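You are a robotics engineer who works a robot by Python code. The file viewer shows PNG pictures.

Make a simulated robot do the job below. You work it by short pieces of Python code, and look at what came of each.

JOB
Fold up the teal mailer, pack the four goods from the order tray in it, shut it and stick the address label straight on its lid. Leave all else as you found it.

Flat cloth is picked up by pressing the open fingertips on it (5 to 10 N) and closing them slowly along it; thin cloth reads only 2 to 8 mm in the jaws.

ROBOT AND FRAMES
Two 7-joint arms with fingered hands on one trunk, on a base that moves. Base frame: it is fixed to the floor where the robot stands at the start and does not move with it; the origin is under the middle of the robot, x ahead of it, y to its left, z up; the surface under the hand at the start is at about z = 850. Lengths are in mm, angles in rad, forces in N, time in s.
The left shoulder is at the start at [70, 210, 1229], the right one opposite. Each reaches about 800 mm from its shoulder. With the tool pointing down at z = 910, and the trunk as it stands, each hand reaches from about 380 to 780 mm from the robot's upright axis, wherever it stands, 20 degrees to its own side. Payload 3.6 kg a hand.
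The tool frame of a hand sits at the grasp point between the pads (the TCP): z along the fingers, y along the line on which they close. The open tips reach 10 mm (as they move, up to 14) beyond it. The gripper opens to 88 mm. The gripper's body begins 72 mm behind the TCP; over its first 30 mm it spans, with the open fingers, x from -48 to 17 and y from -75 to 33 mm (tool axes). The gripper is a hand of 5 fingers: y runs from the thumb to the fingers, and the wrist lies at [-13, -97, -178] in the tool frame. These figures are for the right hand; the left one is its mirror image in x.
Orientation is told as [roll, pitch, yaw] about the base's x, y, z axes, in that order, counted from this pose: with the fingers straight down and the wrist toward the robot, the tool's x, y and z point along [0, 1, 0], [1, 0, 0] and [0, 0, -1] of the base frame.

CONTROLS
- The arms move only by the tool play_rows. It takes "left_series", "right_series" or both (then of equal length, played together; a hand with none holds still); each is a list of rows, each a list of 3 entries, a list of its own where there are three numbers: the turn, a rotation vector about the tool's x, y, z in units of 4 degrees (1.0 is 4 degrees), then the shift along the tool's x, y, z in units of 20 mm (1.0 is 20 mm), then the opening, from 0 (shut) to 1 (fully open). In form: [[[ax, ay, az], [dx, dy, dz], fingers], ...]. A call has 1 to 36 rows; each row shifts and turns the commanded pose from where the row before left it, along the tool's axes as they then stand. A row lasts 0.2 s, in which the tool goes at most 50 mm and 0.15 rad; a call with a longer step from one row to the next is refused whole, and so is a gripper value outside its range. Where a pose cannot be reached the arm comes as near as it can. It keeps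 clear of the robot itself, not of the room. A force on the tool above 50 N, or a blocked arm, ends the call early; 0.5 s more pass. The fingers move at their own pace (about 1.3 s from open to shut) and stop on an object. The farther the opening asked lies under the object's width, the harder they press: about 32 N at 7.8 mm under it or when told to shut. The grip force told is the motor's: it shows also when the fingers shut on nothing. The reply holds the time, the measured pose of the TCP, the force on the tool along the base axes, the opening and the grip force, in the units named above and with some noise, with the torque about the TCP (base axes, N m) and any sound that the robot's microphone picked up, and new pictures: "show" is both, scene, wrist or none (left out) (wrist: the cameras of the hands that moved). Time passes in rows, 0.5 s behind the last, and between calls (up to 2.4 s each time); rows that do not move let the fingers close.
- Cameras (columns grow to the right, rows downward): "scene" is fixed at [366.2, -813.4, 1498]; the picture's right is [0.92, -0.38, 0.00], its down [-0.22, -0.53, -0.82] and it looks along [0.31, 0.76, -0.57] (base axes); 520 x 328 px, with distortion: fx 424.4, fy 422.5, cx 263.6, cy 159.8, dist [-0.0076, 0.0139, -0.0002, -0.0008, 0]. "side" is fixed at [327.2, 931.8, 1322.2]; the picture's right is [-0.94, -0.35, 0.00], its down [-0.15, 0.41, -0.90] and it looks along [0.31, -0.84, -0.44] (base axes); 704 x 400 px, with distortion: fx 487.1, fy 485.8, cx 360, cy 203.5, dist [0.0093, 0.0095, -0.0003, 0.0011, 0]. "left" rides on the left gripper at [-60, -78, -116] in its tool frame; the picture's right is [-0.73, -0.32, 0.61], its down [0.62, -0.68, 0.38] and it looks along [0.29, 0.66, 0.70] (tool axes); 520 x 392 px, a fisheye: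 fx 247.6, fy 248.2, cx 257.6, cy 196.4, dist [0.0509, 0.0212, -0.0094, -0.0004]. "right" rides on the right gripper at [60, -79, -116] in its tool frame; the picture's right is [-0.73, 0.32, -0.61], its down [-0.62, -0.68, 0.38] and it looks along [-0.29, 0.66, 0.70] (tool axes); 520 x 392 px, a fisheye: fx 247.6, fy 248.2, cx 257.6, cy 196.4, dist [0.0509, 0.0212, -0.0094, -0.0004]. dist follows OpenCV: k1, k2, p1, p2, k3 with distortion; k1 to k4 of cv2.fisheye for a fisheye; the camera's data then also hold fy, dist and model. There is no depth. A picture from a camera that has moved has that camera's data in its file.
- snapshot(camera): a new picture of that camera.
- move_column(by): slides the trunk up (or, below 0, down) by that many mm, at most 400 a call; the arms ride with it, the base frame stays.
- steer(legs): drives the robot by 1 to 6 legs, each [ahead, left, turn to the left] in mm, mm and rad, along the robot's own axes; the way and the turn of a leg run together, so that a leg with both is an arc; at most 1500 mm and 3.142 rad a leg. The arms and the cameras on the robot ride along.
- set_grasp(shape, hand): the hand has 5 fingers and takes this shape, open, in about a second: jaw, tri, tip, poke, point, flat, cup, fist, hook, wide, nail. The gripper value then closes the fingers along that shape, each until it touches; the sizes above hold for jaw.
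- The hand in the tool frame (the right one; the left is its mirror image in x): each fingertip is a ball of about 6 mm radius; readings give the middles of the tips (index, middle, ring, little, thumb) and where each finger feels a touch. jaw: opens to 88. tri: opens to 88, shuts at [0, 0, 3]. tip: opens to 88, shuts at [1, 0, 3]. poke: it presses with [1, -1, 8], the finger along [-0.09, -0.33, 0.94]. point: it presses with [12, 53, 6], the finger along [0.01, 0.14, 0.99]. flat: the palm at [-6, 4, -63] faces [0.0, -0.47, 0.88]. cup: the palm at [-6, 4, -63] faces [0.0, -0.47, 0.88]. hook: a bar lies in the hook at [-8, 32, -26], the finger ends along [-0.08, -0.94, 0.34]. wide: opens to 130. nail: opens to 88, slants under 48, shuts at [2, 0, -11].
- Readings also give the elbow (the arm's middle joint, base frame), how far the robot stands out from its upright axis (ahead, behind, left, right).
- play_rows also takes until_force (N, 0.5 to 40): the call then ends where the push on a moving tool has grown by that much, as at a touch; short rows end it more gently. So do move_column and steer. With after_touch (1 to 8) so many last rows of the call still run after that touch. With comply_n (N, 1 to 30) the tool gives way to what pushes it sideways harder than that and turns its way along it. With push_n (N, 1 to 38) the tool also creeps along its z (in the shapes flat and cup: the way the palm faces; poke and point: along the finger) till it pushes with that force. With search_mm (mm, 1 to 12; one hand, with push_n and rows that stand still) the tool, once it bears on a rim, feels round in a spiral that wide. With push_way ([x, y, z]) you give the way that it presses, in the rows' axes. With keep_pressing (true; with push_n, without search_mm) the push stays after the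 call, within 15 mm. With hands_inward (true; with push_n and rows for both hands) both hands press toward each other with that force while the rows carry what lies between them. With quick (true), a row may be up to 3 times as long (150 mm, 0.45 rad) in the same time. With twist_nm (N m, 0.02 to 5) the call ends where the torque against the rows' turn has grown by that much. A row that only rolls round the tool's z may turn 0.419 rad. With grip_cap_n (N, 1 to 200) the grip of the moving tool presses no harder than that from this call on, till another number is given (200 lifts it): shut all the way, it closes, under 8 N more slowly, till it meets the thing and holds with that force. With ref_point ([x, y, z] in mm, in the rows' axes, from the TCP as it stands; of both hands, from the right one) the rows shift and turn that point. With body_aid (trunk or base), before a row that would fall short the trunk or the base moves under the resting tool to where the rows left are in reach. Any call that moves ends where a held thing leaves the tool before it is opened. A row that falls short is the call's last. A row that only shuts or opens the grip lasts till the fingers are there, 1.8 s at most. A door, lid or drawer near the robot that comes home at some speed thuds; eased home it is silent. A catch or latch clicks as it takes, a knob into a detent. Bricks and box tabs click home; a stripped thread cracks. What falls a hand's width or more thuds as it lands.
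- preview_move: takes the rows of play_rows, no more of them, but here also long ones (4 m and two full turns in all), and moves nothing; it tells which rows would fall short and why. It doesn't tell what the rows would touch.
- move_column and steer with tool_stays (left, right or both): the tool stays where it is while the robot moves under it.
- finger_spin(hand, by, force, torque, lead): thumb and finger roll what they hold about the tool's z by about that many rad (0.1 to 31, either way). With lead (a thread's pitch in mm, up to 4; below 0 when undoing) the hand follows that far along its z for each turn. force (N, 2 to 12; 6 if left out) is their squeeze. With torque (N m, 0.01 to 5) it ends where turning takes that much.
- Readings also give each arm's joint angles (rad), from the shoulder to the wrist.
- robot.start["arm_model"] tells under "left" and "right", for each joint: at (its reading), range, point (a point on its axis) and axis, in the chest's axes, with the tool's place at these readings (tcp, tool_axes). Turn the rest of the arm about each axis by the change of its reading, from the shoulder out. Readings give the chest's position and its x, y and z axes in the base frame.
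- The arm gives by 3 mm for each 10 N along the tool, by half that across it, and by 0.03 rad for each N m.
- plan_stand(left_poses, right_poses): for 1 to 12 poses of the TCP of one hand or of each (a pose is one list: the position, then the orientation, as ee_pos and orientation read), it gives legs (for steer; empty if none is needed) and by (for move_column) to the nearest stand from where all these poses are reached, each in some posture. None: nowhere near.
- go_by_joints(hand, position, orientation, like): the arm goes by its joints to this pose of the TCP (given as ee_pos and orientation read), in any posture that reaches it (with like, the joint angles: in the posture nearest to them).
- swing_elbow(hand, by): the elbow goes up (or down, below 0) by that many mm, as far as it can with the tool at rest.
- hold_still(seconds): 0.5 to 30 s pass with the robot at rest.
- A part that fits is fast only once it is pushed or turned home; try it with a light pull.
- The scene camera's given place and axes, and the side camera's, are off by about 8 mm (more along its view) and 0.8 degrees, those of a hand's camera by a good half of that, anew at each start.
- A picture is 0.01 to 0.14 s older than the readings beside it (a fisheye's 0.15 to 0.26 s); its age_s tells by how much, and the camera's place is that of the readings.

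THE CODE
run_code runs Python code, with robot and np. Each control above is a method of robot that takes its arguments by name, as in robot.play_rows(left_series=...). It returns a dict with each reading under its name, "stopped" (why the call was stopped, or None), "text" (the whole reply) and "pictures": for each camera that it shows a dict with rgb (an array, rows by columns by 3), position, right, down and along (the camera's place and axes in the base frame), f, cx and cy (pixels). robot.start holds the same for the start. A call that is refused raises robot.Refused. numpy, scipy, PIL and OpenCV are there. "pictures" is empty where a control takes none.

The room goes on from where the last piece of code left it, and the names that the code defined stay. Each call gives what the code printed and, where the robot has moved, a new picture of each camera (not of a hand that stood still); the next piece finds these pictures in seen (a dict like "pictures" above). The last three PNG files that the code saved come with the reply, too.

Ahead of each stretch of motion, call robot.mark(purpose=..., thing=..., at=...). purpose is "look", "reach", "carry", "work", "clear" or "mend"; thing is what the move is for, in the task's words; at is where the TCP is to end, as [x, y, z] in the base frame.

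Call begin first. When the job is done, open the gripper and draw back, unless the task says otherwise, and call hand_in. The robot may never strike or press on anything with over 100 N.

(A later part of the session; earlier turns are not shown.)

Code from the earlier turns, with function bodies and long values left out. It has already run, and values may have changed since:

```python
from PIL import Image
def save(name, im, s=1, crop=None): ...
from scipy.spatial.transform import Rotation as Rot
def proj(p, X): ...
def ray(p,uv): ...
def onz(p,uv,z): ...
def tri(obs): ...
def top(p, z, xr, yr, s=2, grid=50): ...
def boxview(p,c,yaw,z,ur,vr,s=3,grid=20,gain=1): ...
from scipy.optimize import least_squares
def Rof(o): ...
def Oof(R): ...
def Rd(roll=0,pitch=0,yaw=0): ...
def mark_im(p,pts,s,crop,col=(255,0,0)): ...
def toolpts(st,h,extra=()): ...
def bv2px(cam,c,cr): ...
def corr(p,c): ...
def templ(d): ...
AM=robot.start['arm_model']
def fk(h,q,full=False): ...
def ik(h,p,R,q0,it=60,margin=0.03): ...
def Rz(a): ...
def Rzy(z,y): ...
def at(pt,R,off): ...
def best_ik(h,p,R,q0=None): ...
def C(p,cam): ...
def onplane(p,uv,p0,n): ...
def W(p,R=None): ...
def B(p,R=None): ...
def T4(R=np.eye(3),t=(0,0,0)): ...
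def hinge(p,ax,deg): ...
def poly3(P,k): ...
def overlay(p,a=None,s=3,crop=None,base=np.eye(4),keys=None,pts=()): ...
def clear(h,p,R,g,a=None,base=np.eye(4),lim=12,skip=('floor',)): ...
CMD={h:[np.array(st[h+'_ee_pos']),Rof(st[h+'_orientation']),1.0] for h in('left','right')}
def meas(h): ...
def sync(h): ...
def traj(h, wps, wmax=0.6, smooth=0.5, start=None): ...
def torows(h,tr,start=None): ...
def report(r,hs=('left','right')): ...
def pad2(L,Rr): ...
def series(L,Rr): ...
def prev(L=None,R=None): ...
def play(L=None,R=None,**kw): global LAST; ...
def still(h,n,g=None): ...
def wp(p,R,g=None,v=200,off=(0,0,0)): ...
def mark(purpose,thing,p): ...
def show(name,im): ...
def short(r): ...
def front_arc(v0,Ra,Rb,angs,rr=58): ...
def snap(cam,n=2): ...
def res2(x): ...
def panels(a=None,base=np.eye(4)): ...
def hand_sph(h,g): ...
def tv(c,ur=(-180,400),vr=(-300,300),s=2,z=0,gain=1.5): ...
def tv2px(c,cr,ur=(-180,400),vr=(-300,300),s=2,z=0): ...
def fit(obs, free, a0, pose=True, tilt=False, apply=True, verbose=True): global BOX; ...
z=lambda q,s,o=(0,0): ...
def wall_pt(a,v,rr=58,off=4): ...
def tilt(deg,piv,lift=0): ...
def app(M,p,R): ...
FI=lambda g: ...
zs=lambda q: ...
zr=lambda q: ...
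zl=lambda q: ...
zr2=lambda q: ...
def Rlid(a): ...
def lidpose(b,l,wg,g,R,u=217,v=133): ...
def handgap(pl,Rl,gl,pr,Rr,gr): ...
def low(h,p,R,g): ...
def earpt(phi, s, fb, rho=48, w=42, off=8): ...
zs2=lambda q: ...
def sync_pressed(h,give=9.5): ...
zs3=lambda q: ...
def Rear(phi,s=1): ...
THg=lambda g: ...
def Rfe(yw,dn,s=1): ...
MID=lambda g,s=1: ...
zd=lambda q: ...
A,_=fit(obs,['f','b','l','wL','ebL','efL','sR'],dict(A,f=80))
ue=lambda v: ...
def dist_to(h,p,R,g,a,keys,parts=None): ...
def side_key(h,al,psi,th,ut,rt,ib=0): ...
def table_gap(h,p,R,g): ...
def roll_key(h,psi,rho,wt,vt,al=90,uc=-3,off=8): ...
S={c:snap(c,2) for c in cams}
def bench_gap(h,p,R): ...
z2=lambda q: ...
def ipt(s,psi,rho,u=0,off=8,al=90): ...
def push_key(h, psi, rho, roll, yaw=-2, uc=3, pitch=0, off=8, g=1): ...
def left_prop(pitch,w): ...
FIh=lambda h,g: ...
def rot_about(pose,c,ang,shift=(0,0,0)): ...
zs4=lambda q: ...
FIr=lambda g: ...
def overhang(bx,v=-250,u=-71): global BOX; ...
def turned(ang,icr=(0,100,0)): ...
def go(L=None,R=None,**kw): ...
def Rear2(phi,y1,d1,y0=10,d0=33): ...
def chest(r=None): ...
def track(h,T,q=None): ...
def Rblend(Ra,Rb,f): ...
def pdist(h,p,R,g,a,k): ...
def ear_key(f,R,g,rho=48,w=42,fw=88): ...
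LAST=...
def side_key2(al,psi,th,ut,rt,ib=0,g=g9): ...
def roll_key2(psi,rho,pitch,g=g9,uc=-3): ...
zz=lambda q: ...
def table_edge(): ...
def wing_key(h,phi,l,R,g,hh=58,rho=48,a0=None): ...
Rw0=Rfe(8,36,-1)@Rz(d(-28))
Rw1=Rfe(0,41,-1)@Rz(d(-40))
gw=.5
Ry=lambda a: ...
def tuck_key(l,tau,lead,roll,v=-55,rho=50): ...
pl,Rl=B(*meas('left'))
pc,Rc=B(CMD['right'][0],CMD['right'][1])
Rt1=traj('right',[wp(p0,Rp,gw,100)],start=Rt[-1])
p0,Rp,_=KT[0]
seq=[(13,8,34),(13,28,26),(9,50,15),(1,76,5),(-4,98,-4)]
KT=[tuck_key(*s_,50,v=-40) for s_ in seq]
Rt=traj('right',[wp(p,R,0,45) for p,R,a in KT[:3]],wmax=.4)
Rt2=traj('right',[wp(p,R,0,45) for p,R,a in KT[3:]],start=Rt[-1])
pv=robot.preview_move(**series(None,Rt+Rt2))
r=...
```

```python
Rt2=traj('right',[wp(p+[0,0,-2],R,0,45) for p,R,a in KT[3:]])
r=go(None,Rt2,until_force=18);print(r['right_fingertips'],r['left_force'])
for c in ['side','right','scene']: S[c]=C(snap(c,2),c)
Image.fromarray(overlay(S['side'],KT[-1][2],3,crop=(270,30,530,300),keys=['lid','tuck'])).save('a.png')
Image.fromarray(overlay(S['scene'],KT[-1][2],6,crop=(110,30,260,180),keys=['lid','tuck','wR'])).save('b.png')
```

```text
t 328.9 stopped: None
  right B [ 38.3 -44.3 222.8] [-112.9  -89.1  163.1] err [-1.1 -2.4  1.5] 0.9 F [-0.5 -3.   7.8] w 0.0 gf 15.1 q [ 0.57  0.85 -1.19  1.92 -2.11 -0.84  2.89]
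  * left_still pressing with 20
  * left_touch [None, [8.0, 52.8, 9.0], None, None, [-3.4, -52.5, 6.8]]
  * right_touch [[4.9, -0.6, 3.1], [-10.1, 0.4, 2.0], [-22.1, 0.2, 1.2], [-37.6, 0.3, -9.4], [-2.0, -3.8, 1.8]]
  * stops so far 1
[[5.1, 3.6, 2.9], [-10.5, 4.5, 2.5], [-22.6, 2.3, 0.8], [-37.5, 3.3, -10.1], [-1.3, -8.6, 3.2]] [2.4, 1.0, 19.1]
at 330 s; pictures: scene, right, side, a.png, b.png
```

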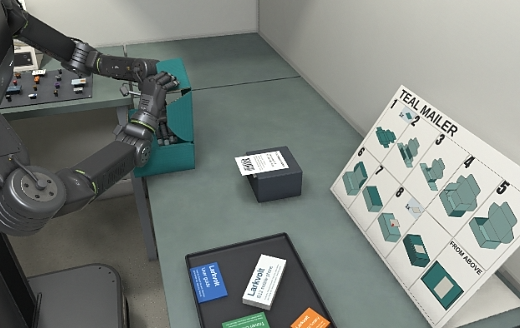

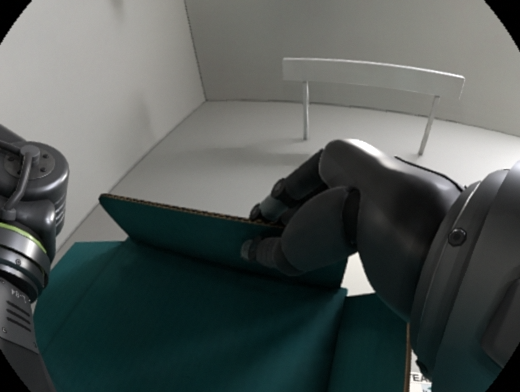

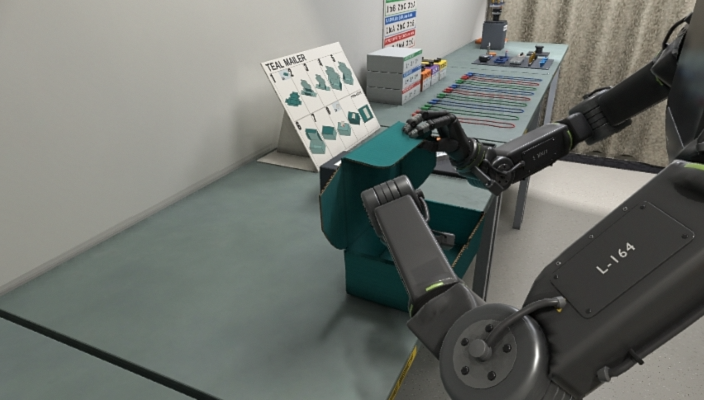

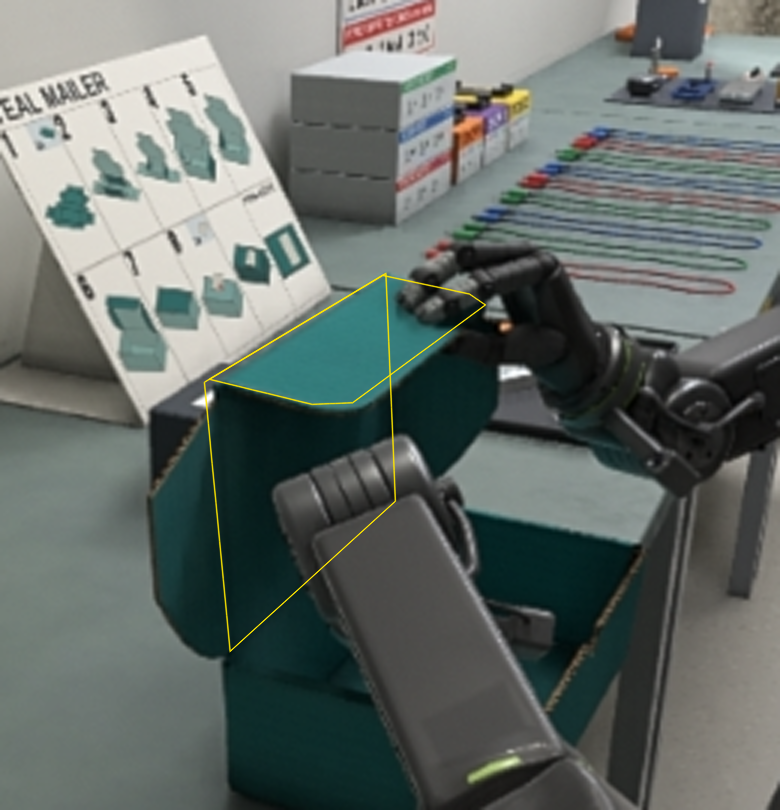

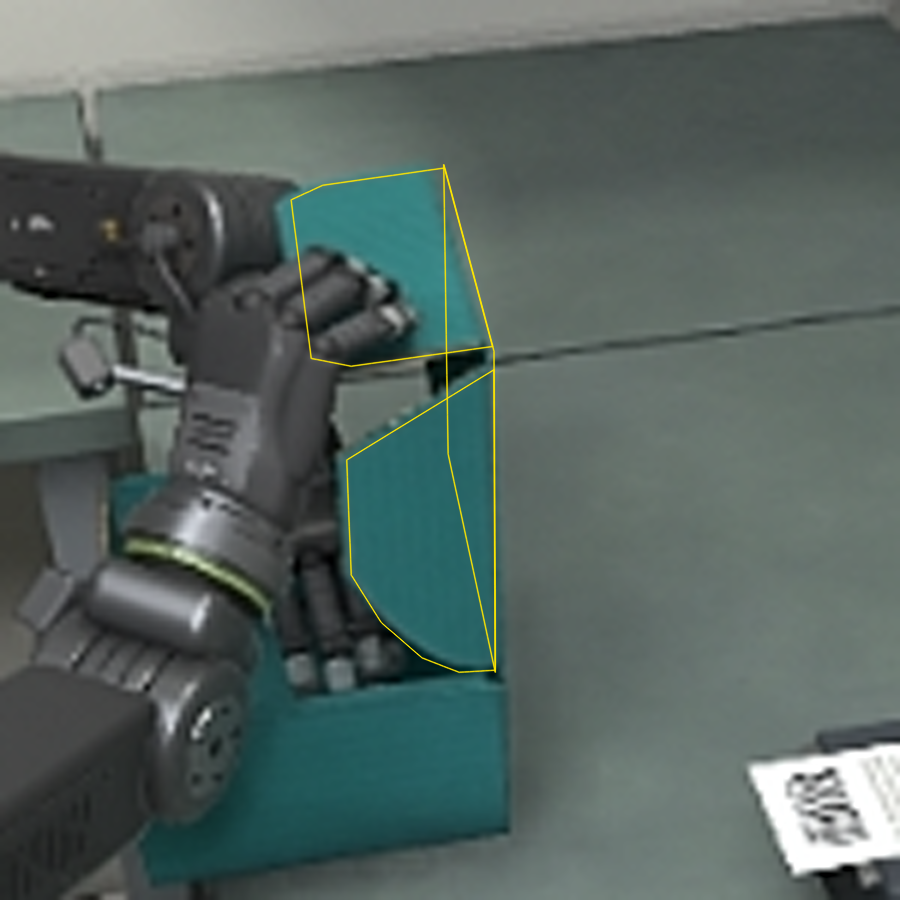

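```python
S['scene']=C(snap('scene',8),'scene');S['side']=C(snap('side',8),'side')
save('a.png',S['scene']['rgb'],6,(175,220,345,328))
p0=C(robot.start['pictures']['side'],'side') if 'side' in robot.start['pictures'] else None
save('b.png',p0['rgb'],9,(390,120,510,190))
save('c.png',S['side']['rgb'],9,(390,120,510,190))
```

```text
at 334 s; pictures: a.png, b.png, c.png
```

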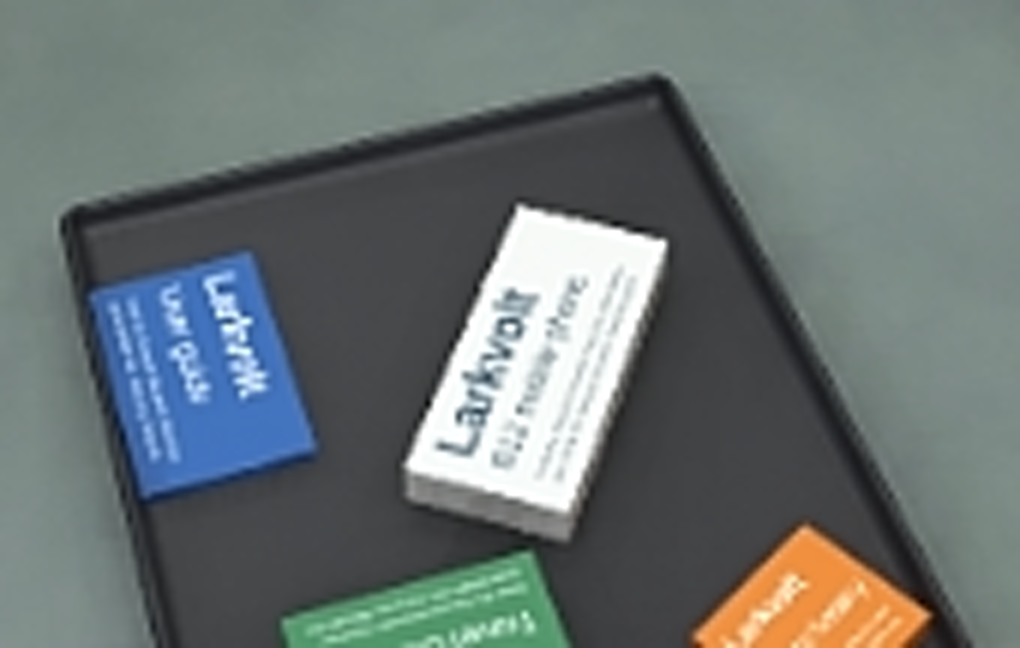

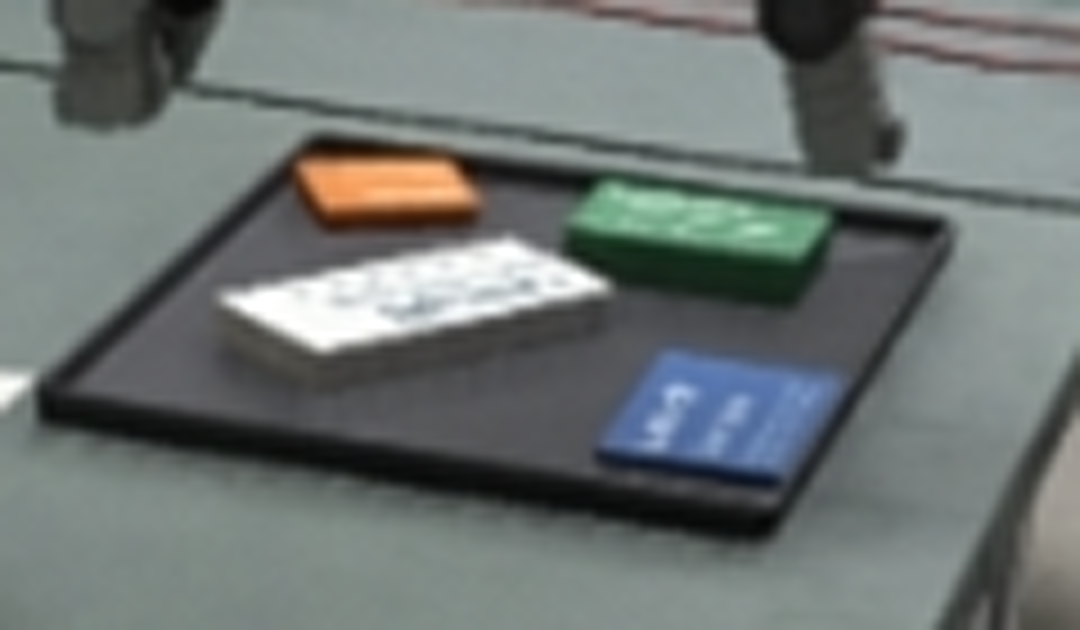

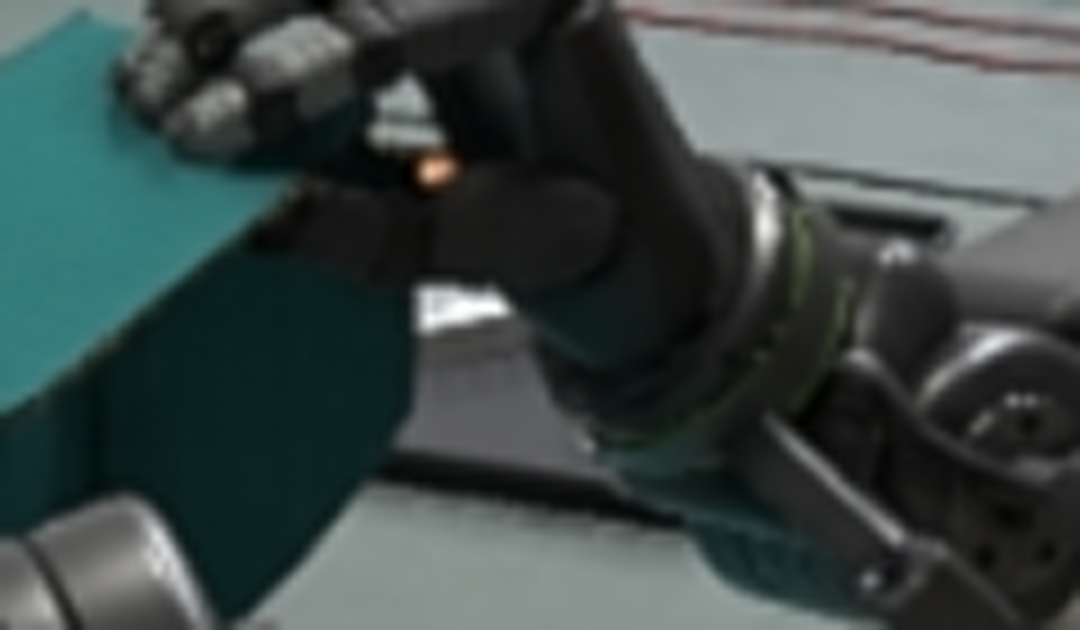

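```python
Ps=S['scene'];Pd=p0;za=lambda q:z(q,6,(175,220));zb=lambda q:z(q,9,(390,120))
def tri2(a,b):
    o=[];A_=np.zeros((3,3));b_=np.zeros(3)
    for p,q in((Ps,za(a)),(Pd,zb(b))):
        r_=np.ravel(ray(p,q));r_=r_/np.linalg.norm(r_);M=np.eye(3)-np.outer(r_,r_);A_+=M;b_+=M@p['position'];o.append((M,p['position']))
    X=np.linalg.solve(A_,b_);return X,np.linalg.norm(o[0][0]@(X-o[0][1]))*2
for n_,prs in dict(phone=[((521,205),(316,353)),((669,241),(217,297)),((572,514),(512,238)),((404,466),(613,290))],
  guide=[((90,292),(783,470)),((250,252),(598,450)),((319,452),(660,350)),((143,497),(845,375))],
  charger=[((282,617),(805,266)),((530,551),(568,229))],
  batt=[((807,524),(322,205)),((934,614),(293,160)),((692,635),(482,200))],
  tray=[((62,212),(775,510)),((662,72),(40,390))]).items():
    print(n_,[(tri2(a,b)[0].round(1),round(tri2(a,b)[1],1)) for a,b in prs])
```

```text
phone [(array([ 596. , -270.6,  868.5]), np.float64(0.7)), (array([ 635.1, -304.5,  869.4]), np.float64(0.6)), (array([ 563.3, -391.5,  869.5]), np.float64(2.5)), (array([ 524.1, -356.1,  868.7]), np.float64(0.8))]
guide [(array([ 454.7, -246.8,  860.7]), np.float64(1.0)), (array([ 507.7, -248.2,  858.8]), np.float64(0.8)), (array([ 504.4, -334.3,  859.2]), np.float64(0.4)), (array([ 449.6, -331. ,  860. ]), np.float64(0.4))]
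charger [(array([ 473. , -393.8,  870.9]), np.float64(3.2)), (array([ 546.9, -400. ,  871.6]), np.float64(1.5))]
batt [(array([ 629.4, -416.6,  863.9]), np.float64(0.4)), (array([ 649.2, -457.7,  864.3]), np.float64(0.2)), (array([ 581.5, -438.4,  864.7]), np.float64(0.8))]
tray [(array([ 452.9, -211.3,  863. ]), np.float64(1.3)), (array([ 667.8, -225.7,  863.5]), np.float64(2.2))]
at 334 s; pictures: none, as the robot has not moved
```

```python
print([onz(Pd,zb(q),863)[0].round() for q in [(955,225),(312,135)]],[onz(Pd,zb(q),871.3)[0].round() for q in [(598,178),(835,210)]],onz(Pd,zb((448,153)),864.3)[0].round())
cnow,Rcn=chest();print(cnow)
def reach(h,p,R,stand,dz=0,seeds=None):
    c=np.array([stand[0]-2.5,stand[1],1228+dz]);Rc_=Rz(stand[2]);lo,hi=np.array(AM[h]['range']).T;best=None
    for s_ in seeds or [[1.03,.58,-1.63,1.99,.34,-1.2,1.41],[1.2,.95,-1.66,1.88,-1.34,.69,2.28]]:
        pp,RR=Rc_.T@(p-c),Rc_.T@R
        def f(q):
            T_,RT=fk(h,q);m=np.minimum(q-lo,hi-q);return np.r_[(T_-pp),200*Rot.from_matrix(RR@RT.T).as_rotvec(),3*np.maximum(0,.5-m)]
        o=least_squares(f,s_,bounds=(lo,hi),max_nfev=25);m=np.minimum(o.x-lo,hi-o.x).min() if np.linalg.norm(o.fun[:6])<1.5 else -np.linalg.norm(o.fun[:6])/100
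        best=(best or [])+[(round(m,2),o.x.round(1))]
    return best
tests=dict(phone=((580,-331,862),Rd(0,0,-40)),charger=((508,-422,862),Rd(0,0,-5)),guide=((476,-290,861),Rd(0,0,88)),batt=((615,-448,862),Rd(0,0,-64)),batt2=((615,-448,862),Rd(0,0,24)),box0=(W((15,30,10)),Rd(0,0,5)),boxhi=(W((-10,30,110)),Rd(0,0,5)),box90=(W((15,30,24)),Rd(0,0,82)))
for stand in [(36,-40,-.07),(36,-40,.05),(40,30,-.07),(32,-100,0.)]:
    print(stand)
    for k_,(p,R) in tests.items(): print('  ',k_,reach('right',np.array(p,float),R,stand))
```

```text
[array([ 434., -473.,  863.]), array([ 651., -490.,  863.])] [array([ 547., -454.,  871.]), array([ 470., -449.,  871.])] [ 602. -484.  864.]
[  48.4  266.1 1229.1]
(36, -40, -0.07)
   phone [(np.float64(0.19), array([ 1.4,  0.7, -1.9,  1.6,  0.7, -1.2,  1.8])), (np.float64(0.33), array([ 1.6,  0.7, -2.2,  1.6,  0.8, -1.1,  2. ]))]
   charger [(np.float64(0.68), array([ 0.9,  1.2, -1.4,  1.8,  0.7, -0.7,  1. ])), (np.float64(0.29), array([ 1.6,  1.2, -2.3,  1.8,  0.6, -0.6,  1.3]))]
   guide [(np.float64(0.6), array([ 1.4,  1. , -1.9,  1.6,  2.2, -0.8, -1.4])), (np.float64(0.51), array([ 1.2,  1. , -1.6,  1.6, -1.1,  0.9,  1.8]))]
   batt [(np.float64(0.24), array([ 1.4,  0.7, -2. ,  1.2,  0.9, -1.2,  1.9])), (np.float64(0.31), array([ 1.5,  0.7, -2.1,  1.2,  1. , -1.1,  1.9]))]
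   batt2 [(np.float64(0.74), array([ 1.1,  0.9, -1.3,  1.1,  1.7, -0.7, -0.5])), (np.float64(0.49), array([ 1.3,  0.9, -1.9,  1.1, -1.1,  0.5,  2.5]))]
   box0 [(np.float64(-0.54), array([ 1. , -0.4, -1.6,  1. ,  0.3, -1.2,  1.4])), (np.float64(-1.64), array([ 0.3, -0.4, -0.6,  1.2, -2.9,  0.7,  3. ]))]
   boxhi [(np.float64(-0.48), array([ 1.2, -0.4, -1.6,  1.2,  0.6, -1.4,  1.5])), (np.float64(-0.48), array([ 1.2, -0.4, -1.6,  1.2,  0.6, -1.4,  1.5]))]
   box90 [(np.float64(-0.29), array([ 1.1, -0.4, -1.6,  0.8,  1.4, -0.7, -0.4])), (np.float64(-0.29), array([ 1.1, -0.4, -1.6,  0.8, -1.7,  0.7,  2.7]))]
(36, -40, 0.05)
   phone [(np.float64(0.25), array([ 1.5,  0.9, -2.1,  1.7,  0.7, -1.2,  2. ])), (np.float64(0.26), array([ 1.5,  0.9, -2.2,  1.7,  0.7, -1.2,  2. ]))]
   charger [(np.float64(0.62), array([ 1.1,  1.4, -1.7,  1.9,  0.6, -0.6,  1.2])), (np.float64(0.25), array([ 1.7,  1.4, -2.3,  1.9,  0.5, -0.6,  1.3]))]
   guide [(np.float64(0.61), array([ 1.3,  1.2, -1.8,  1.7,  2.1, -0.8, -1.4])), (np.float64(0.58), array([ 1.2,  1.2, -1.7,  1.7, -1.1,  0.8,  1.8]))]
   batt [(np.float64(0.22), array([ 1.4,  0.9, -1.9,  1.4,  0.9, -1.2,  1.9])), (np.float64(0.3), array([ 1.6,  0.8, -2.3,  1.4,  1. , -1.1,  2. ]))]
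   batt2 [(np.float64(0.87), array([ 1.2,  1.1, -1.7,  1.2,  1.9, -0.5, -0.5])), (np.float64(0.49), array([ 1.4,  1.1, -2. ,  1.2, -1. ,  0.4,  2.5]))]
   box0 [(np.float64(-0.28), array([ 1. , -0.4, -1.6,  0.9,  0.4, -1.2,  1.5])), (np.float64(-0.28), array([ 1. , -0.4, -1.6,  0.9,  0.4, -1.2,  1.5]))]
   boxhi [(np.float64(-0.2), array([ 1.3, -0.4, -1.6,  1.1,  0.7, -1.4,  1.6])), (np.float64(-0.2), array([ 1.3, -0.4, -1.6,  1.1,  0.7, -1.4,  1.6]))]
   box90 [(np.float64(0.0), array([ 1.2, -0.4, -1.6,  0.6,  1.5, -0.8, -0.5])), (np.float64(0.0), array([ 1.2, -0.4, -1.6,  0.6, -1.6,  0.8,  2.7]))]
(40, 30, -0.07)
   phone [(np.float64(0.35), array([ 1.4,  0.9, -2. ,  1.6,  0.7, -1.1,  1.8])), (np.float64(0.39), array([ 1.5,  0.8, -2.1,  1.6,  0.7, -1. ,  1.8]))]
   charger [(np.float64(0.83), array([ 0.9,  1.3, -1.4,  1.7,  0.9, -0.6,  0.7])), (np.float64(-0.37), array([ 1.8,  1.2, -2.6,  1.5, -1.1,  0.1,  3. ]))]
   guide [(np.float64(0.5), array([ 1.4,  1.1, -2. ,  1.5,  2.3, -0.9, -1.6])), (np.float64(0.45), array([ 1.3,  1.1, -1.8,  1.5, -0.9,  1. ,  1.6]))]
   batt [(np.float64(0.37), array([ 1.4,  0.8, -2. ,  1.1,  1. , -1. ,  1.7])), (np.float64(0.41), array([ 1.5,  0.8, -2.1,  1.1,  1. , -1. ,  1.8]))]
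   batt2 [(np.float64(0.66), array([ 1.2,  0.9, -1.6,  0.8,  2.2, -0.7, -0.9])), (np.float64(0.7), array([ 1.2,  0.9, -1.5,  0.8, -1. ,  0.7,  2.2]))]
   box0 [(np.float64(-0.04), array([ 1. , -0.4, -1.6,  1. ,  0.4, -1.3,  1.4])), (np.float64(-1.42), array([ 0.3, -0.4, -0.5,  1.2, -2.9,  0.9,  3. ]))]
   boxhi [(np.float64(0.0), array([ 1.4, -0.4, -1.7,  1.2,  0.8, -1.4,  1.6])), (np.float64(0.0), array([ 1.4, -0.4, -1.7,  1.2,  0.8, -1.4,  1.6]))]
   box90 [(np.float64(0.13), array([ 1.2, -0.3, -1.6,  0.9,  1.4, -0.8, -0.4])), (np.float64(0.13), array([ 1.1, -0.3, -1.4,  0.9, -1.9,  0.9,  2.7]))]
(32, -100, 0.0)
   phone [(np.float64(0.18), array([ 1.5,  0.7, -2.1,  1.7,  0.8, -1.2,  2.1])), (np.float64(0.22), array([ 1.6,  0.6, -2.2,  1.7,  0.8, -1.2,  2.1]))]
   charger [(np.float64(0.56), array([ 1. ,  1.2, -1.5,  2. ,  0.5, -0.8,  1.2])), (np.float64(0.34), array([ 1.6,  1.2, -2.2,  2. ,  0.5, -0.7,  1.5]))]
   guide [(np.float64(0.69), array([ 1.3,  1. , -1.9,  1.7,  2. , -0.7, -1.2])), (np.float64(0.61), array([ 1.2,  1. , -1.7,  1.7, -1.2,  0.8,  2. ]))]
   batt [(np.float64(0.14), array([ 1.4,  0.7, -2. ,  1.3,  0.9, -1.3,  2. ])), (np.float64(0.23), array([ 1.5,  0.7, -2.2,  1.3,  1. , -1.2,  2.1]))]
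   batt2 [(np.float64(0.83), array([ 1.1,  1. , -1.4,  1.3,  1.5, -0.6, -0.2])), (np.float64(0.15), array([ 1.5,  0.9, -2.2,  1.3, -1.2,  0.3,  2.9]))]
   box0 [(np.float64(-0.83), array([ 1. , -0.4, -1.6,  1. ,  0.3, -1.1,  1.5])), (np.float64(-0.85), array([ 1.1, -0.4, -1.7,  1. ,  0.5, -1. ,  1.6]))]
   boxhi [(np.float64(-0.75), array([ 1.2, -0.4, -1.6,  1.2,  0.6, -1.3,  1.5])), (np.float64(-0.75), array([ 1.2, -0.4, -1.6,  1.2,  0.6, -1.3,  1.5]))]
   box90 [(np.float64(-0.55), array([ 1.1, -0.4, -1.6,  0.8,  1.3, -0.6, -0.3])), (np.float64(-0.55), array([ 1.1, -0.4, -1.6,  0.8, -1.8,  0.6,  2.8]))]
at 334 s; pictures: none, as the robot has not moved
```

```python
tests['box0']=(W((15,25,10)),Rd(0,0,0));tests['box90']=(W((15,25,24)),Rd(0,0,82))
for stand,dz in [((48,70,-.06),0),((55,60,-.03),0),((55,90,-.08),0),((48,70,-.06),-60)]:
    print(stand,dz)
    for k_,(p,R) in tests.items(): print('  ',k_,[(float(m),q.tolist()) for m,q in reach('right',np.array(p,float),R,stand,dz,seeds=[[1.03,.58,-1.63,1.99,.34,-1.2,1.41]])])
```

```text
(48, 70, -0.06) 0
   phone [(0.44, [1.5, 1.0, -2.1, 1.6, 0.7, -1.0, 1.7])]
   charger [(0.92, [1.0, 1.4, -1.5, 1.6, 1.1, -0.5, 0.5])]
   guide [(0.45, [1.4, 1.1, -2.0, 1.4, 2.4, -1.0, -1.7])]
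   batt [(0.4, [1.3, 0.9, -1.9, 1.1, 0.9, -1.0, 1.6])]
   batt2 [(0.5, [1.2, 0.9, -1.6, 0.6, 2.4, -0.8, -1.2])]
   box0 [(0.1, [1.3, -0.3, -1.9, 1.2, 0.7, -1.3, 1.7])]
   boxhi [(0.07, [1.7, -0.3, -2.0, 1.5, 1.1, -1.2, 1.8])]
   box90 [(0.34, [1.2, -0.1, -1.6, 1.2, 1.4, -0.8, -0.3])]
(55, 60, -0.03) 0
   phone [(0.41, [1.5, 1.0, -2.1, 1.7, 0.7, -1.0, 1.8])]
   charger [(0.85, [1.0, 1.4, -1.6, 1.7, 1.0, -0.4, 0.7])]
   guide [(0.47, [1.4, 1.2, -2.0, 1.5, 2.3, -0.9, -1.7])]
   batt [(0.37, [1.3, 0.9, -1.9, 1.2, 0.9, -1.0, 1.7])]
   batt2 [(0.5, [1.2, 1.0, -1.7, 0.8, 2.4, -0.7, -1.1])]
   box0 [(0.08, [1.3, -0.3, -2.0, 1.2, 0.8, -1.3, 1.8])]
   boxhi [(0.05, [1.8, -0.4, -2.0, 1.5, 1.1, -1.2, 1.9])]
   box90 [(0.36, [1.2, -0.0, -1.6, 1.2, 1.4, -0.8, -0.2])]
(55, 90, -0.08) 0
   phone [(0.45, [1.4, 1.0, -2.0, 1.6, 0.7, -1.0, 1.7])]
   charger [(0.95, [1.0, 1.4, -1.5, 1.5, 1.2, -0.5, 0.4])]
   guide [(0.41, [1.4, 1.1, -2.0, 1.4, 2.4, -1.0, -1.8])]
   batt [(0.48, [1.4, 0.8, -2.0, 1.0, 1.0, -0.9, 1.6])]
   batt2 [(0.32, [1.2, 0.8, -1.5, 0.4, 2.4, -0.9, -1.3])]
   box0 [(0.08, [1.3, -0.3, -1.9, 1.3, 0.7, -1.3, 1.8])]
   boxhi [(0.09, [1.8, -0.3, -2.0, 1.6, 1.1, -1.2, 1.9])]
   box90 [(0.38, [1.2, -0.0, -1.7, 1.3, 1.4, -0.7, -0.3])]
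(48, 70, -0.06) -60
   phone [(0.3, [1.5, 1.1, -1.9, 1.7, 0.8, -1.1, 1.6])]
   charger [(0.81, [1.2, 1.5, -1.6, 1.7, 1.2, -0.6, 0.5])]
   guide [(0.37, [1.6, 1.2, -2.1, 1.5, 2.3, -1.0, -1.6])]
   batt [(0.31, [1.5, 0.9, -1.9, 1.2, 1.0, -1.1, 1.6])]
   batt2 [(0.5, [1.2, 1.0, -1.3, 0.8, 1.9, -0.9, -0.9])]
   box0 [(0.07, [1.6, -0.3, -2.0, 1.3, 1.0, -1.3, 1.8])]
   boxhi [(0.06, [2.0, -0.3, -2.0, 1.5, 1.3, -1.2, 1.8])]
   box90 [(0.37, [1.3, -0.0, -1.6, 1.3, 1.4, -0.9, -0.2])]
at 334 s; pictures: none, as the robot has not moved
```

```python
A.update(l=-1,t=66)
def mir(R): M=np.diag([1,-1,1.]);return M@R@np.diag([-1,1,1.])
Rw0L,Rw1L=mir(Rw0),mir(Rw1)
sync_pressed('left',6)
pc,Rc=B(CMD['right'][0],CMD['right'][1])
stand=(48,85,-.06)
def before_drive(p,R,now=(52.2,265.4,-.084),then=stand):
    Q=Rz(now[2]-then[2]);return np.array([now[0],now[1],0])+Q@(np.array(p,float)-np.array([then[0],then[1],0])),Q@R
Rph=Rd(4,0,-39.5);pph=np.array([579.6,-330.7,862.])
pre=before_drive(pph+[-12,8,105],Rd(6,-6,-32))
R_1=Ry(16)@Rc
Rt=traj('right',[wp(pc+[-8,-8,14],R_1,.45,50),wp(pc+[-48,-55,22],R_1,.5,130),wp((-45,-200,215),Rd(35,-45,5),.7,220),(*pre,.85,260)],wmax=.65)
Lt=still('left',3)+traj('left',[wp((-16,38,45),Rd(0,0,-80),.9,100),wp((-26,52,100),Rd(0,-6,-80),.6,150),wp((-22,130,125),Rblend(Rd(0,-6,-80),Rw0L,.35),gw,170),wp((20,205,128),Rblend(Rd(0,-6,-80),Rw0L,.8),gw,170),wp((45,212,126),Rw0L,gw,120)])
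Lt_,Rt_=pad2(Lt,Rt)
for (p,R,g),(p2,R2,g2) in zip(Lt_,Rt_): print(B(p).round(0),clear('left',*B(p,R),g,A,lim=12),B(p2).round(0),clear('right',*B(p2,R2),g2,A,lim=10),handgap(p,R,g,p2,R2,g2)[2])
prev(Lt,Rt)
```

```text
[-6. 36.  2.] {'sL': ('flange', 11.8), 'stL': ('flange', 9.3), 'iL': ('flange', 10.3)} [ 38. -44. 224.] {'tuck': ('middle', -8.9), 'wR': ('palm', 5.2)} 123
[-6. 36.  2.] {'sL': ('flange', 11.8), 'stL': ('flange', 9.3), 'iL': ('flange', 10.3)} [ 35. -46. 229.] {'tuck': ('index', -7.0)} 123
[-6. 36.  2.] {'sL': ('flange', 11.8), 'stL': ('flange', 9.3), 'iL': ('flange', 10.3)} [ 31. -51. 234.] {'tuck': ('index', -0.3)} 125
[-8. 36. 12.] {} [ 19. -65. 238.] {'tuck': ('index', 0.2)} 132
[-12.  37.  30.] {} [  3. -84. 241.] {'tuck': ('middle', -0.0)} 136
[-17.  40.  50.] {} [ -11. -105.  240.] {} 139
[-22.  46.  76.] {} [ -20. -129.  234.] {} 149
[-25.  56.  99.] {} [ -29. -154.  228.] {} 171
[-25.  74. 107.] {} [ -37. -178.  221.] {} 213
[-24.  93. 113.] {} [ -40. -202.  213.] {} 256
[-23. 112. 119.] {} [ -23. -221.  202.] {} 293
[-21. 130. 124.] {} [  -4. -240.  190.] {} 334
[-14. 145. 126.] {} [  15. -259.  179.] {} 366
[ -5. 159. 126.] {} [  34. -278.  167.] {} 398
[  3. 174. 127.] {} [  54. -297.  155.] {} 413
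[ 11. 188. 127.] {} [  73. -316.  143.] {} 426
[ 19. 201. 128.] {} [  92. -335.  132.] {} 441
[ 29. 207. 127.] {} [ 111. -353.  121.] {} 451
[ 39. 210. 126.] {} [ 121. -363.  114.] {} 459
[ 45. 212. 126.] {} [ 121. -363.  114.] {} 463
preview 20 19 right hand would fall short: row 10 (row 10: joint 4 at its end (1 is at the shoulder); short by 12.0 mm and 0.07 rad; another posture of the arm reaches the last pose; with body_aid the robot looks for a place from which the rows are in reach)
left fingertips at the last pose, as now bent (base frame): [[608.0, 406.0, 1000.0], [614.0, 413.0, 989.0], [621.0, 422.0, 981.0], [624.0, 443.0, 981.0], [523.0, 436.0, 962.0]]
right fingertips at the last pose, as now bent (base frame): [[568.0, -153.0, 964.0], [560.0, -167.0, 964.0], [553.0, -178.0, 964.0], [544.0, -189.0, 972.0], [557.0, -153.0, 962.0]]
at 336 s; pictures: scene, right, side
```

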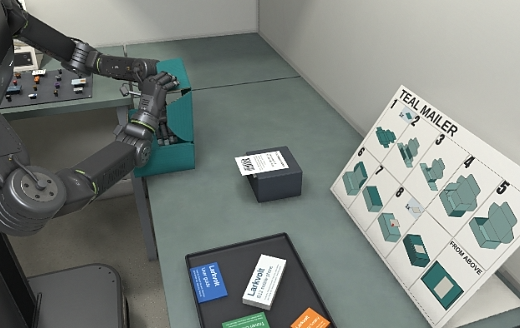

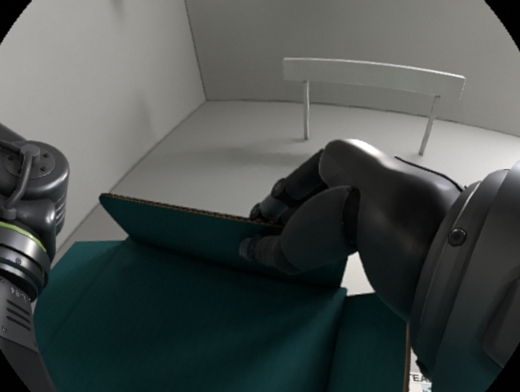

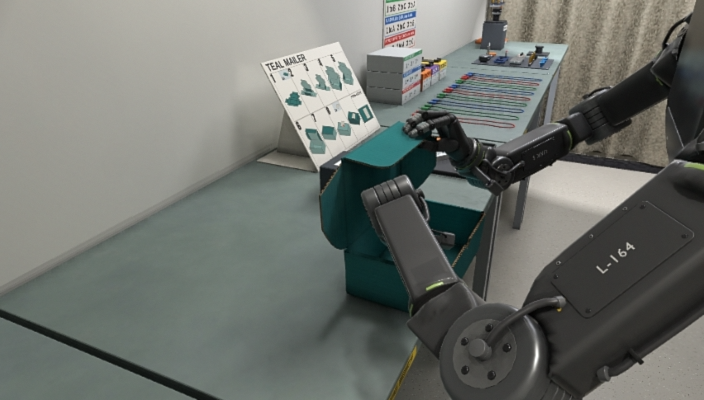

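```python
Rt=traj('right',[wp(pc+[-8,-8,14],R_1,.45,50),wp(pc+[-40,-58,22],R_1,.5,130),wp((5,-190,228),Rd(38,-52,6),.7,220),wp((55,-275,185),Rd(22,-28,-8),.8,240),(*pre,.85,260)],wmax=.65)
Lt_,Rt_=pad2(Lt,Rt)
print([clear('right',*B(p2,R2),g2,A,lim=10) for p2,R2,g2 in Rt_[4:12]])
mark('clear','mailer (let go; right hand heads for the phone)',Rt[-1][0])
r=go(Lt,Rt)
if r:
    for c in ['side','right','scene','left']: S[c]=C(snap(c,2),c)
    Image.fromarray(overlay(S['scene'],A,6,crop=(110,30,260,180),keys=['lid','tuck','wR','floor','sR','front'])).save('b.png')
    Image.fromarray(overlay(S['left'],A,2,keys=['lid','tuck','wR','floor','sL','wL','iR'])).save('c.png')
```

```text
[{'tuck': ('middle', 1.5)}, {}, {}, {}, {}, {}, {}, {}]
t 341.2 stopped: None
  left B [ 47.2 210.2 127.4] [-49.2 -21.3  -9.7] err [ 2.2 -1.8  1.4] 1.6 F [-0.3  1.4  0.9] w 43.9 gf 0.0 q [ 0.15  0.95 -0.3   1.82 -1.19  0.61  2.9 ]
  right B [ 121.7 -368.8  112.9] [  6.2  -5.9 -25.3] err [ 0.2 -5.8 -1.3] 0.4 F [-0.4  0.1  0. ] w 74.3 gf 0.1 q [ 0.69  1.2  -0.83  1.89  0.62 -1.15  1.25]
  * stops so far 1
at 341 s; pictures: scene, right, left, side, b.png, c.png
```

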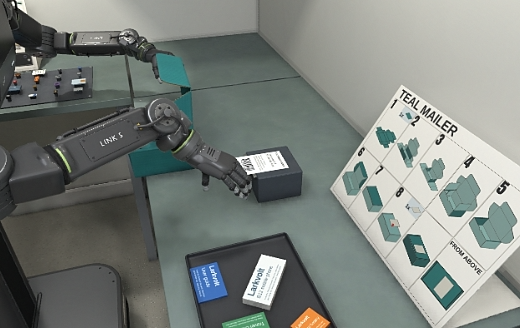

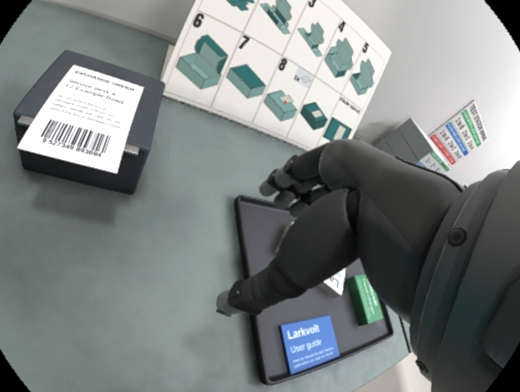

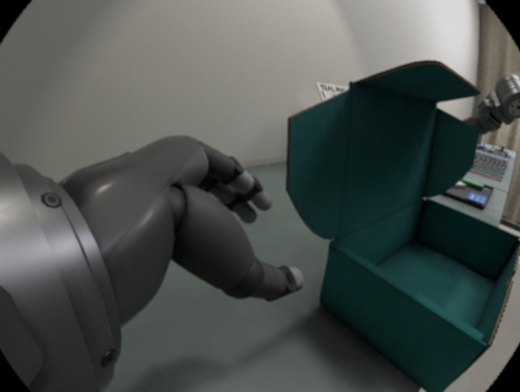

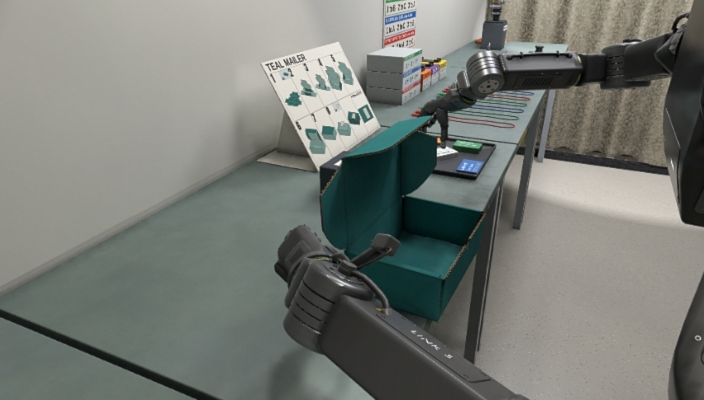

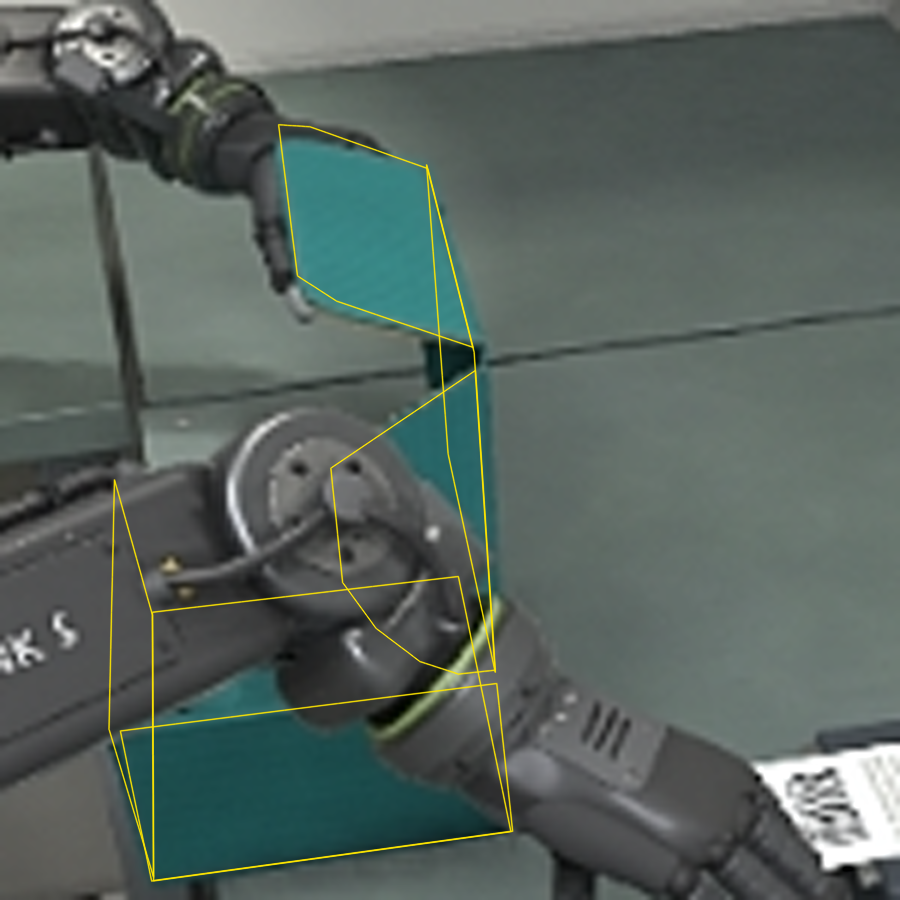

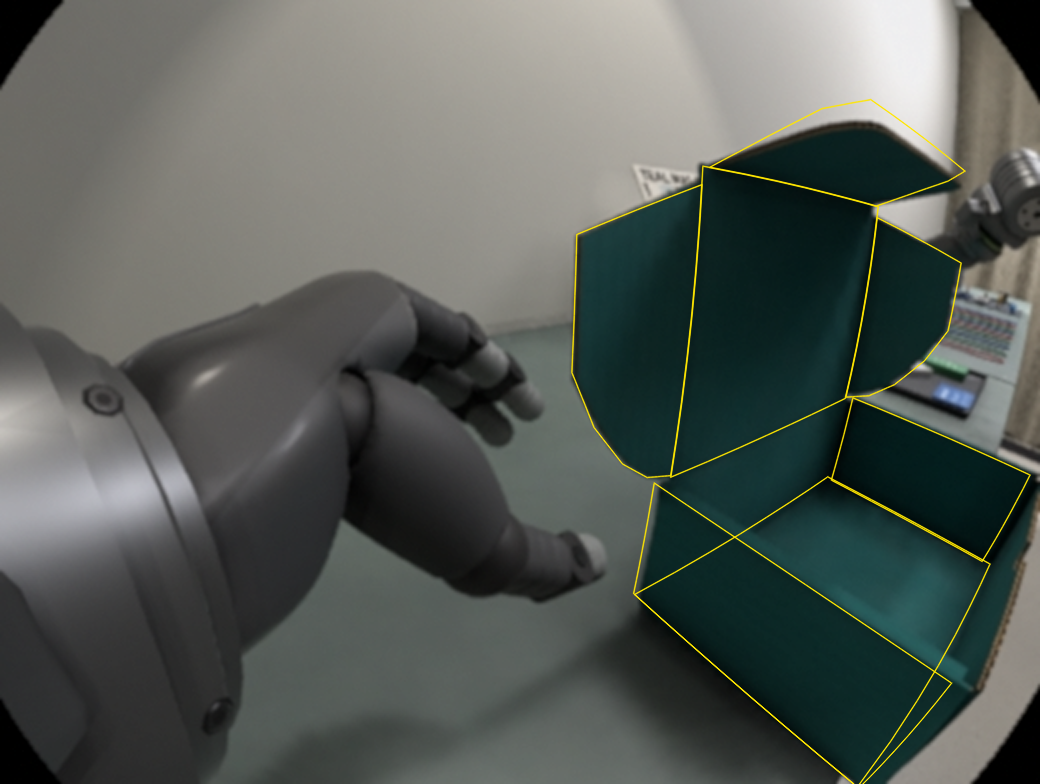

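```python
A.update(t=75,l=-1.5)
_snapshot=robot.snapshot
def snap(cam,n=2):
    rs=[robot.snapshot(camera=cam) for i in range(n)]
    for q in rs:
        if 'heard' in q: print('   (heard in snapshot:',q['heard'],')')
    ps=[q['pictures'][cam] for q in rs]
    p=dict(ps[-1]); p['rgb']=np.mean([q['rgb'] for q in ps],0).round().astype(np.uint8)
    p['position']=np.mean([q['position'] for q in ps],0)
    A_=Rot.from_matrix([np.stack([q['right'],q['down'],q['along']],1) for q in ps]).mean().as_matrix()
    p['right'],p['down'],p['along']=A_.T
    return p
Slabel=C(snap('right',4),'right')
q=np.array(LAST['left_joint angles']);now=np.array(LAST['robot x, y, heading']);print(now)
for f in (0,.33,.66,1):
    s_=now+(np.array(stand)-now)*f;c=np.array([s_[0]-2.5,s_[1],1228]);Q=Rz(s_[2]);q,e,_=ik('left',Q.T@(CMD['left'][0]-c),Q.T@CMD['left'][1],q);print(q.round(2),round(e,1))
dl=Rz(now[2]+.012).T@np.array([stand[0]-now[0],stand[1]-now[1],0]);print(dl)
mark('reach','phone in the order tray',pph+[-12,8,105])
r=robot.steer(legs=[[float(dl[0]),float(dl[1]),float(stand[2]-now[2])]],tool_stays='left');LAST=r
print(r['robot x, y, heading'],r['stopped']);report(r)
```

```text
[ 52.2  265.4   -0.08]
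[ 0.13  0.92 -0.28  1.79 -1.15  0.63  2.84] 0.3
[ 0.09  0.94 -0.15  1.67 -1.01  0.78  2.69] 0.2
[ 0.1   0.96 -0.08  1.51 -0.91  0.95  2.58] 0.1
[ 0.17  0.97 -0.05  1.3  -0.86  1.13  2.48] 0.2
[   8.79 -180.23    0.  ]
[45.6, 83.4, -0.056] None
t 345.4 stopped: None
  left B [ 47.6 206.5 126.9] [-49.4 -21.3  -9.8] err [ 2.6 -5.5  0.9] 1.5 F [ 1.  -1.   0.3] w 43.9 gf 0.0 q [ 0.15  1.   -0.06  1.34 -0.87  1.1   2.51]
  right B [ 152.3 -535.9  110.3] [  6.2  -5.9 -24.1] err [  30.8 -172.9   -3.9] 1.6 F [-0.   0.1  0.1] w 74.3 gf 0.0 q [ 0.69  1.2  -0.83  1.89  0.62 -1.15  1.24]
  * stops so far 1
at 345 s; pictures: scene, right, left, side
```

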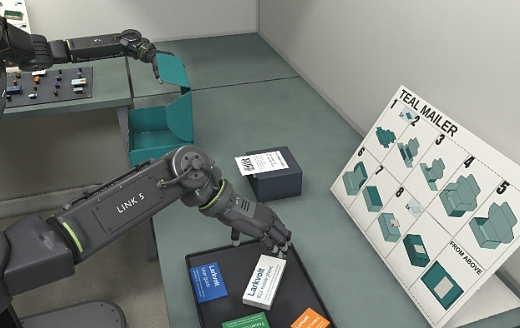

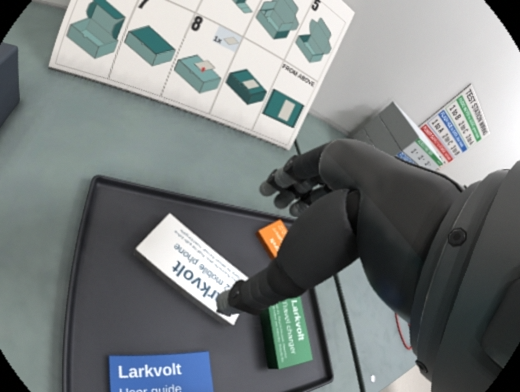

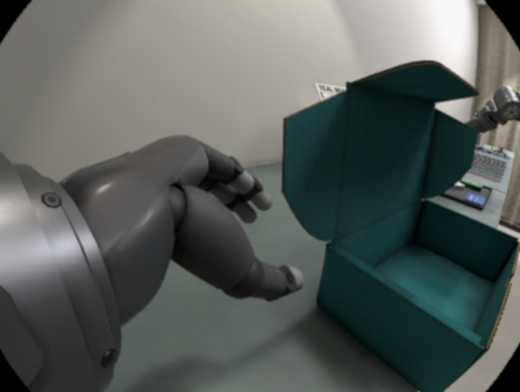

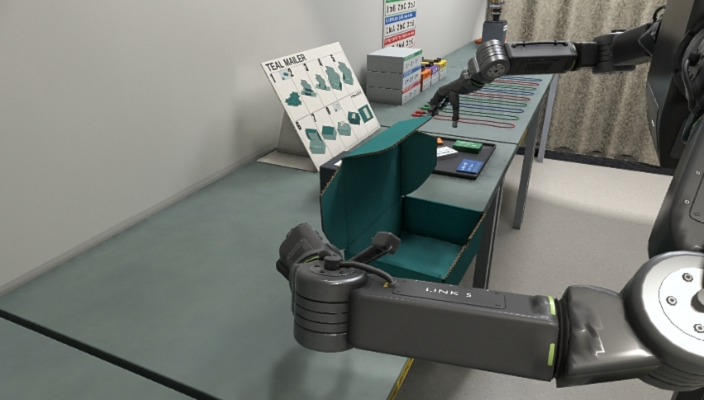

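```python
sync('left');sync('right');print(LAST['left_elbow'],meas('right')[0])
S['right']=C(snap('right',5),'right');Sg1=S['right']
pts=[(596,-270.6,869),(635.1,-304.5,869),(563.3,-391.5,869),(524.1,-356.1,869),(454.7,-246.8,860),(507.7,-248.2,859),(504.4,-334.3,859),(473,-393.8,871),(546.9,-400,871),(547,-454,871),(470,-449,871),(629.4,-416.6,864),(649.2,-457.7,864),(581.5,-438.4,864),(667.8,-225.7,863),(434,-473,863),(651,-490,863)]
Image.fromarray(mark_im(S['right'],np.array(pts,float),4,(60,160,350,392))).save('a.png')
```

```text
[199.5, 540.2, 1068.5] [ 569.  -330.1  963.1]
at 345 s; pictures: a.png
```

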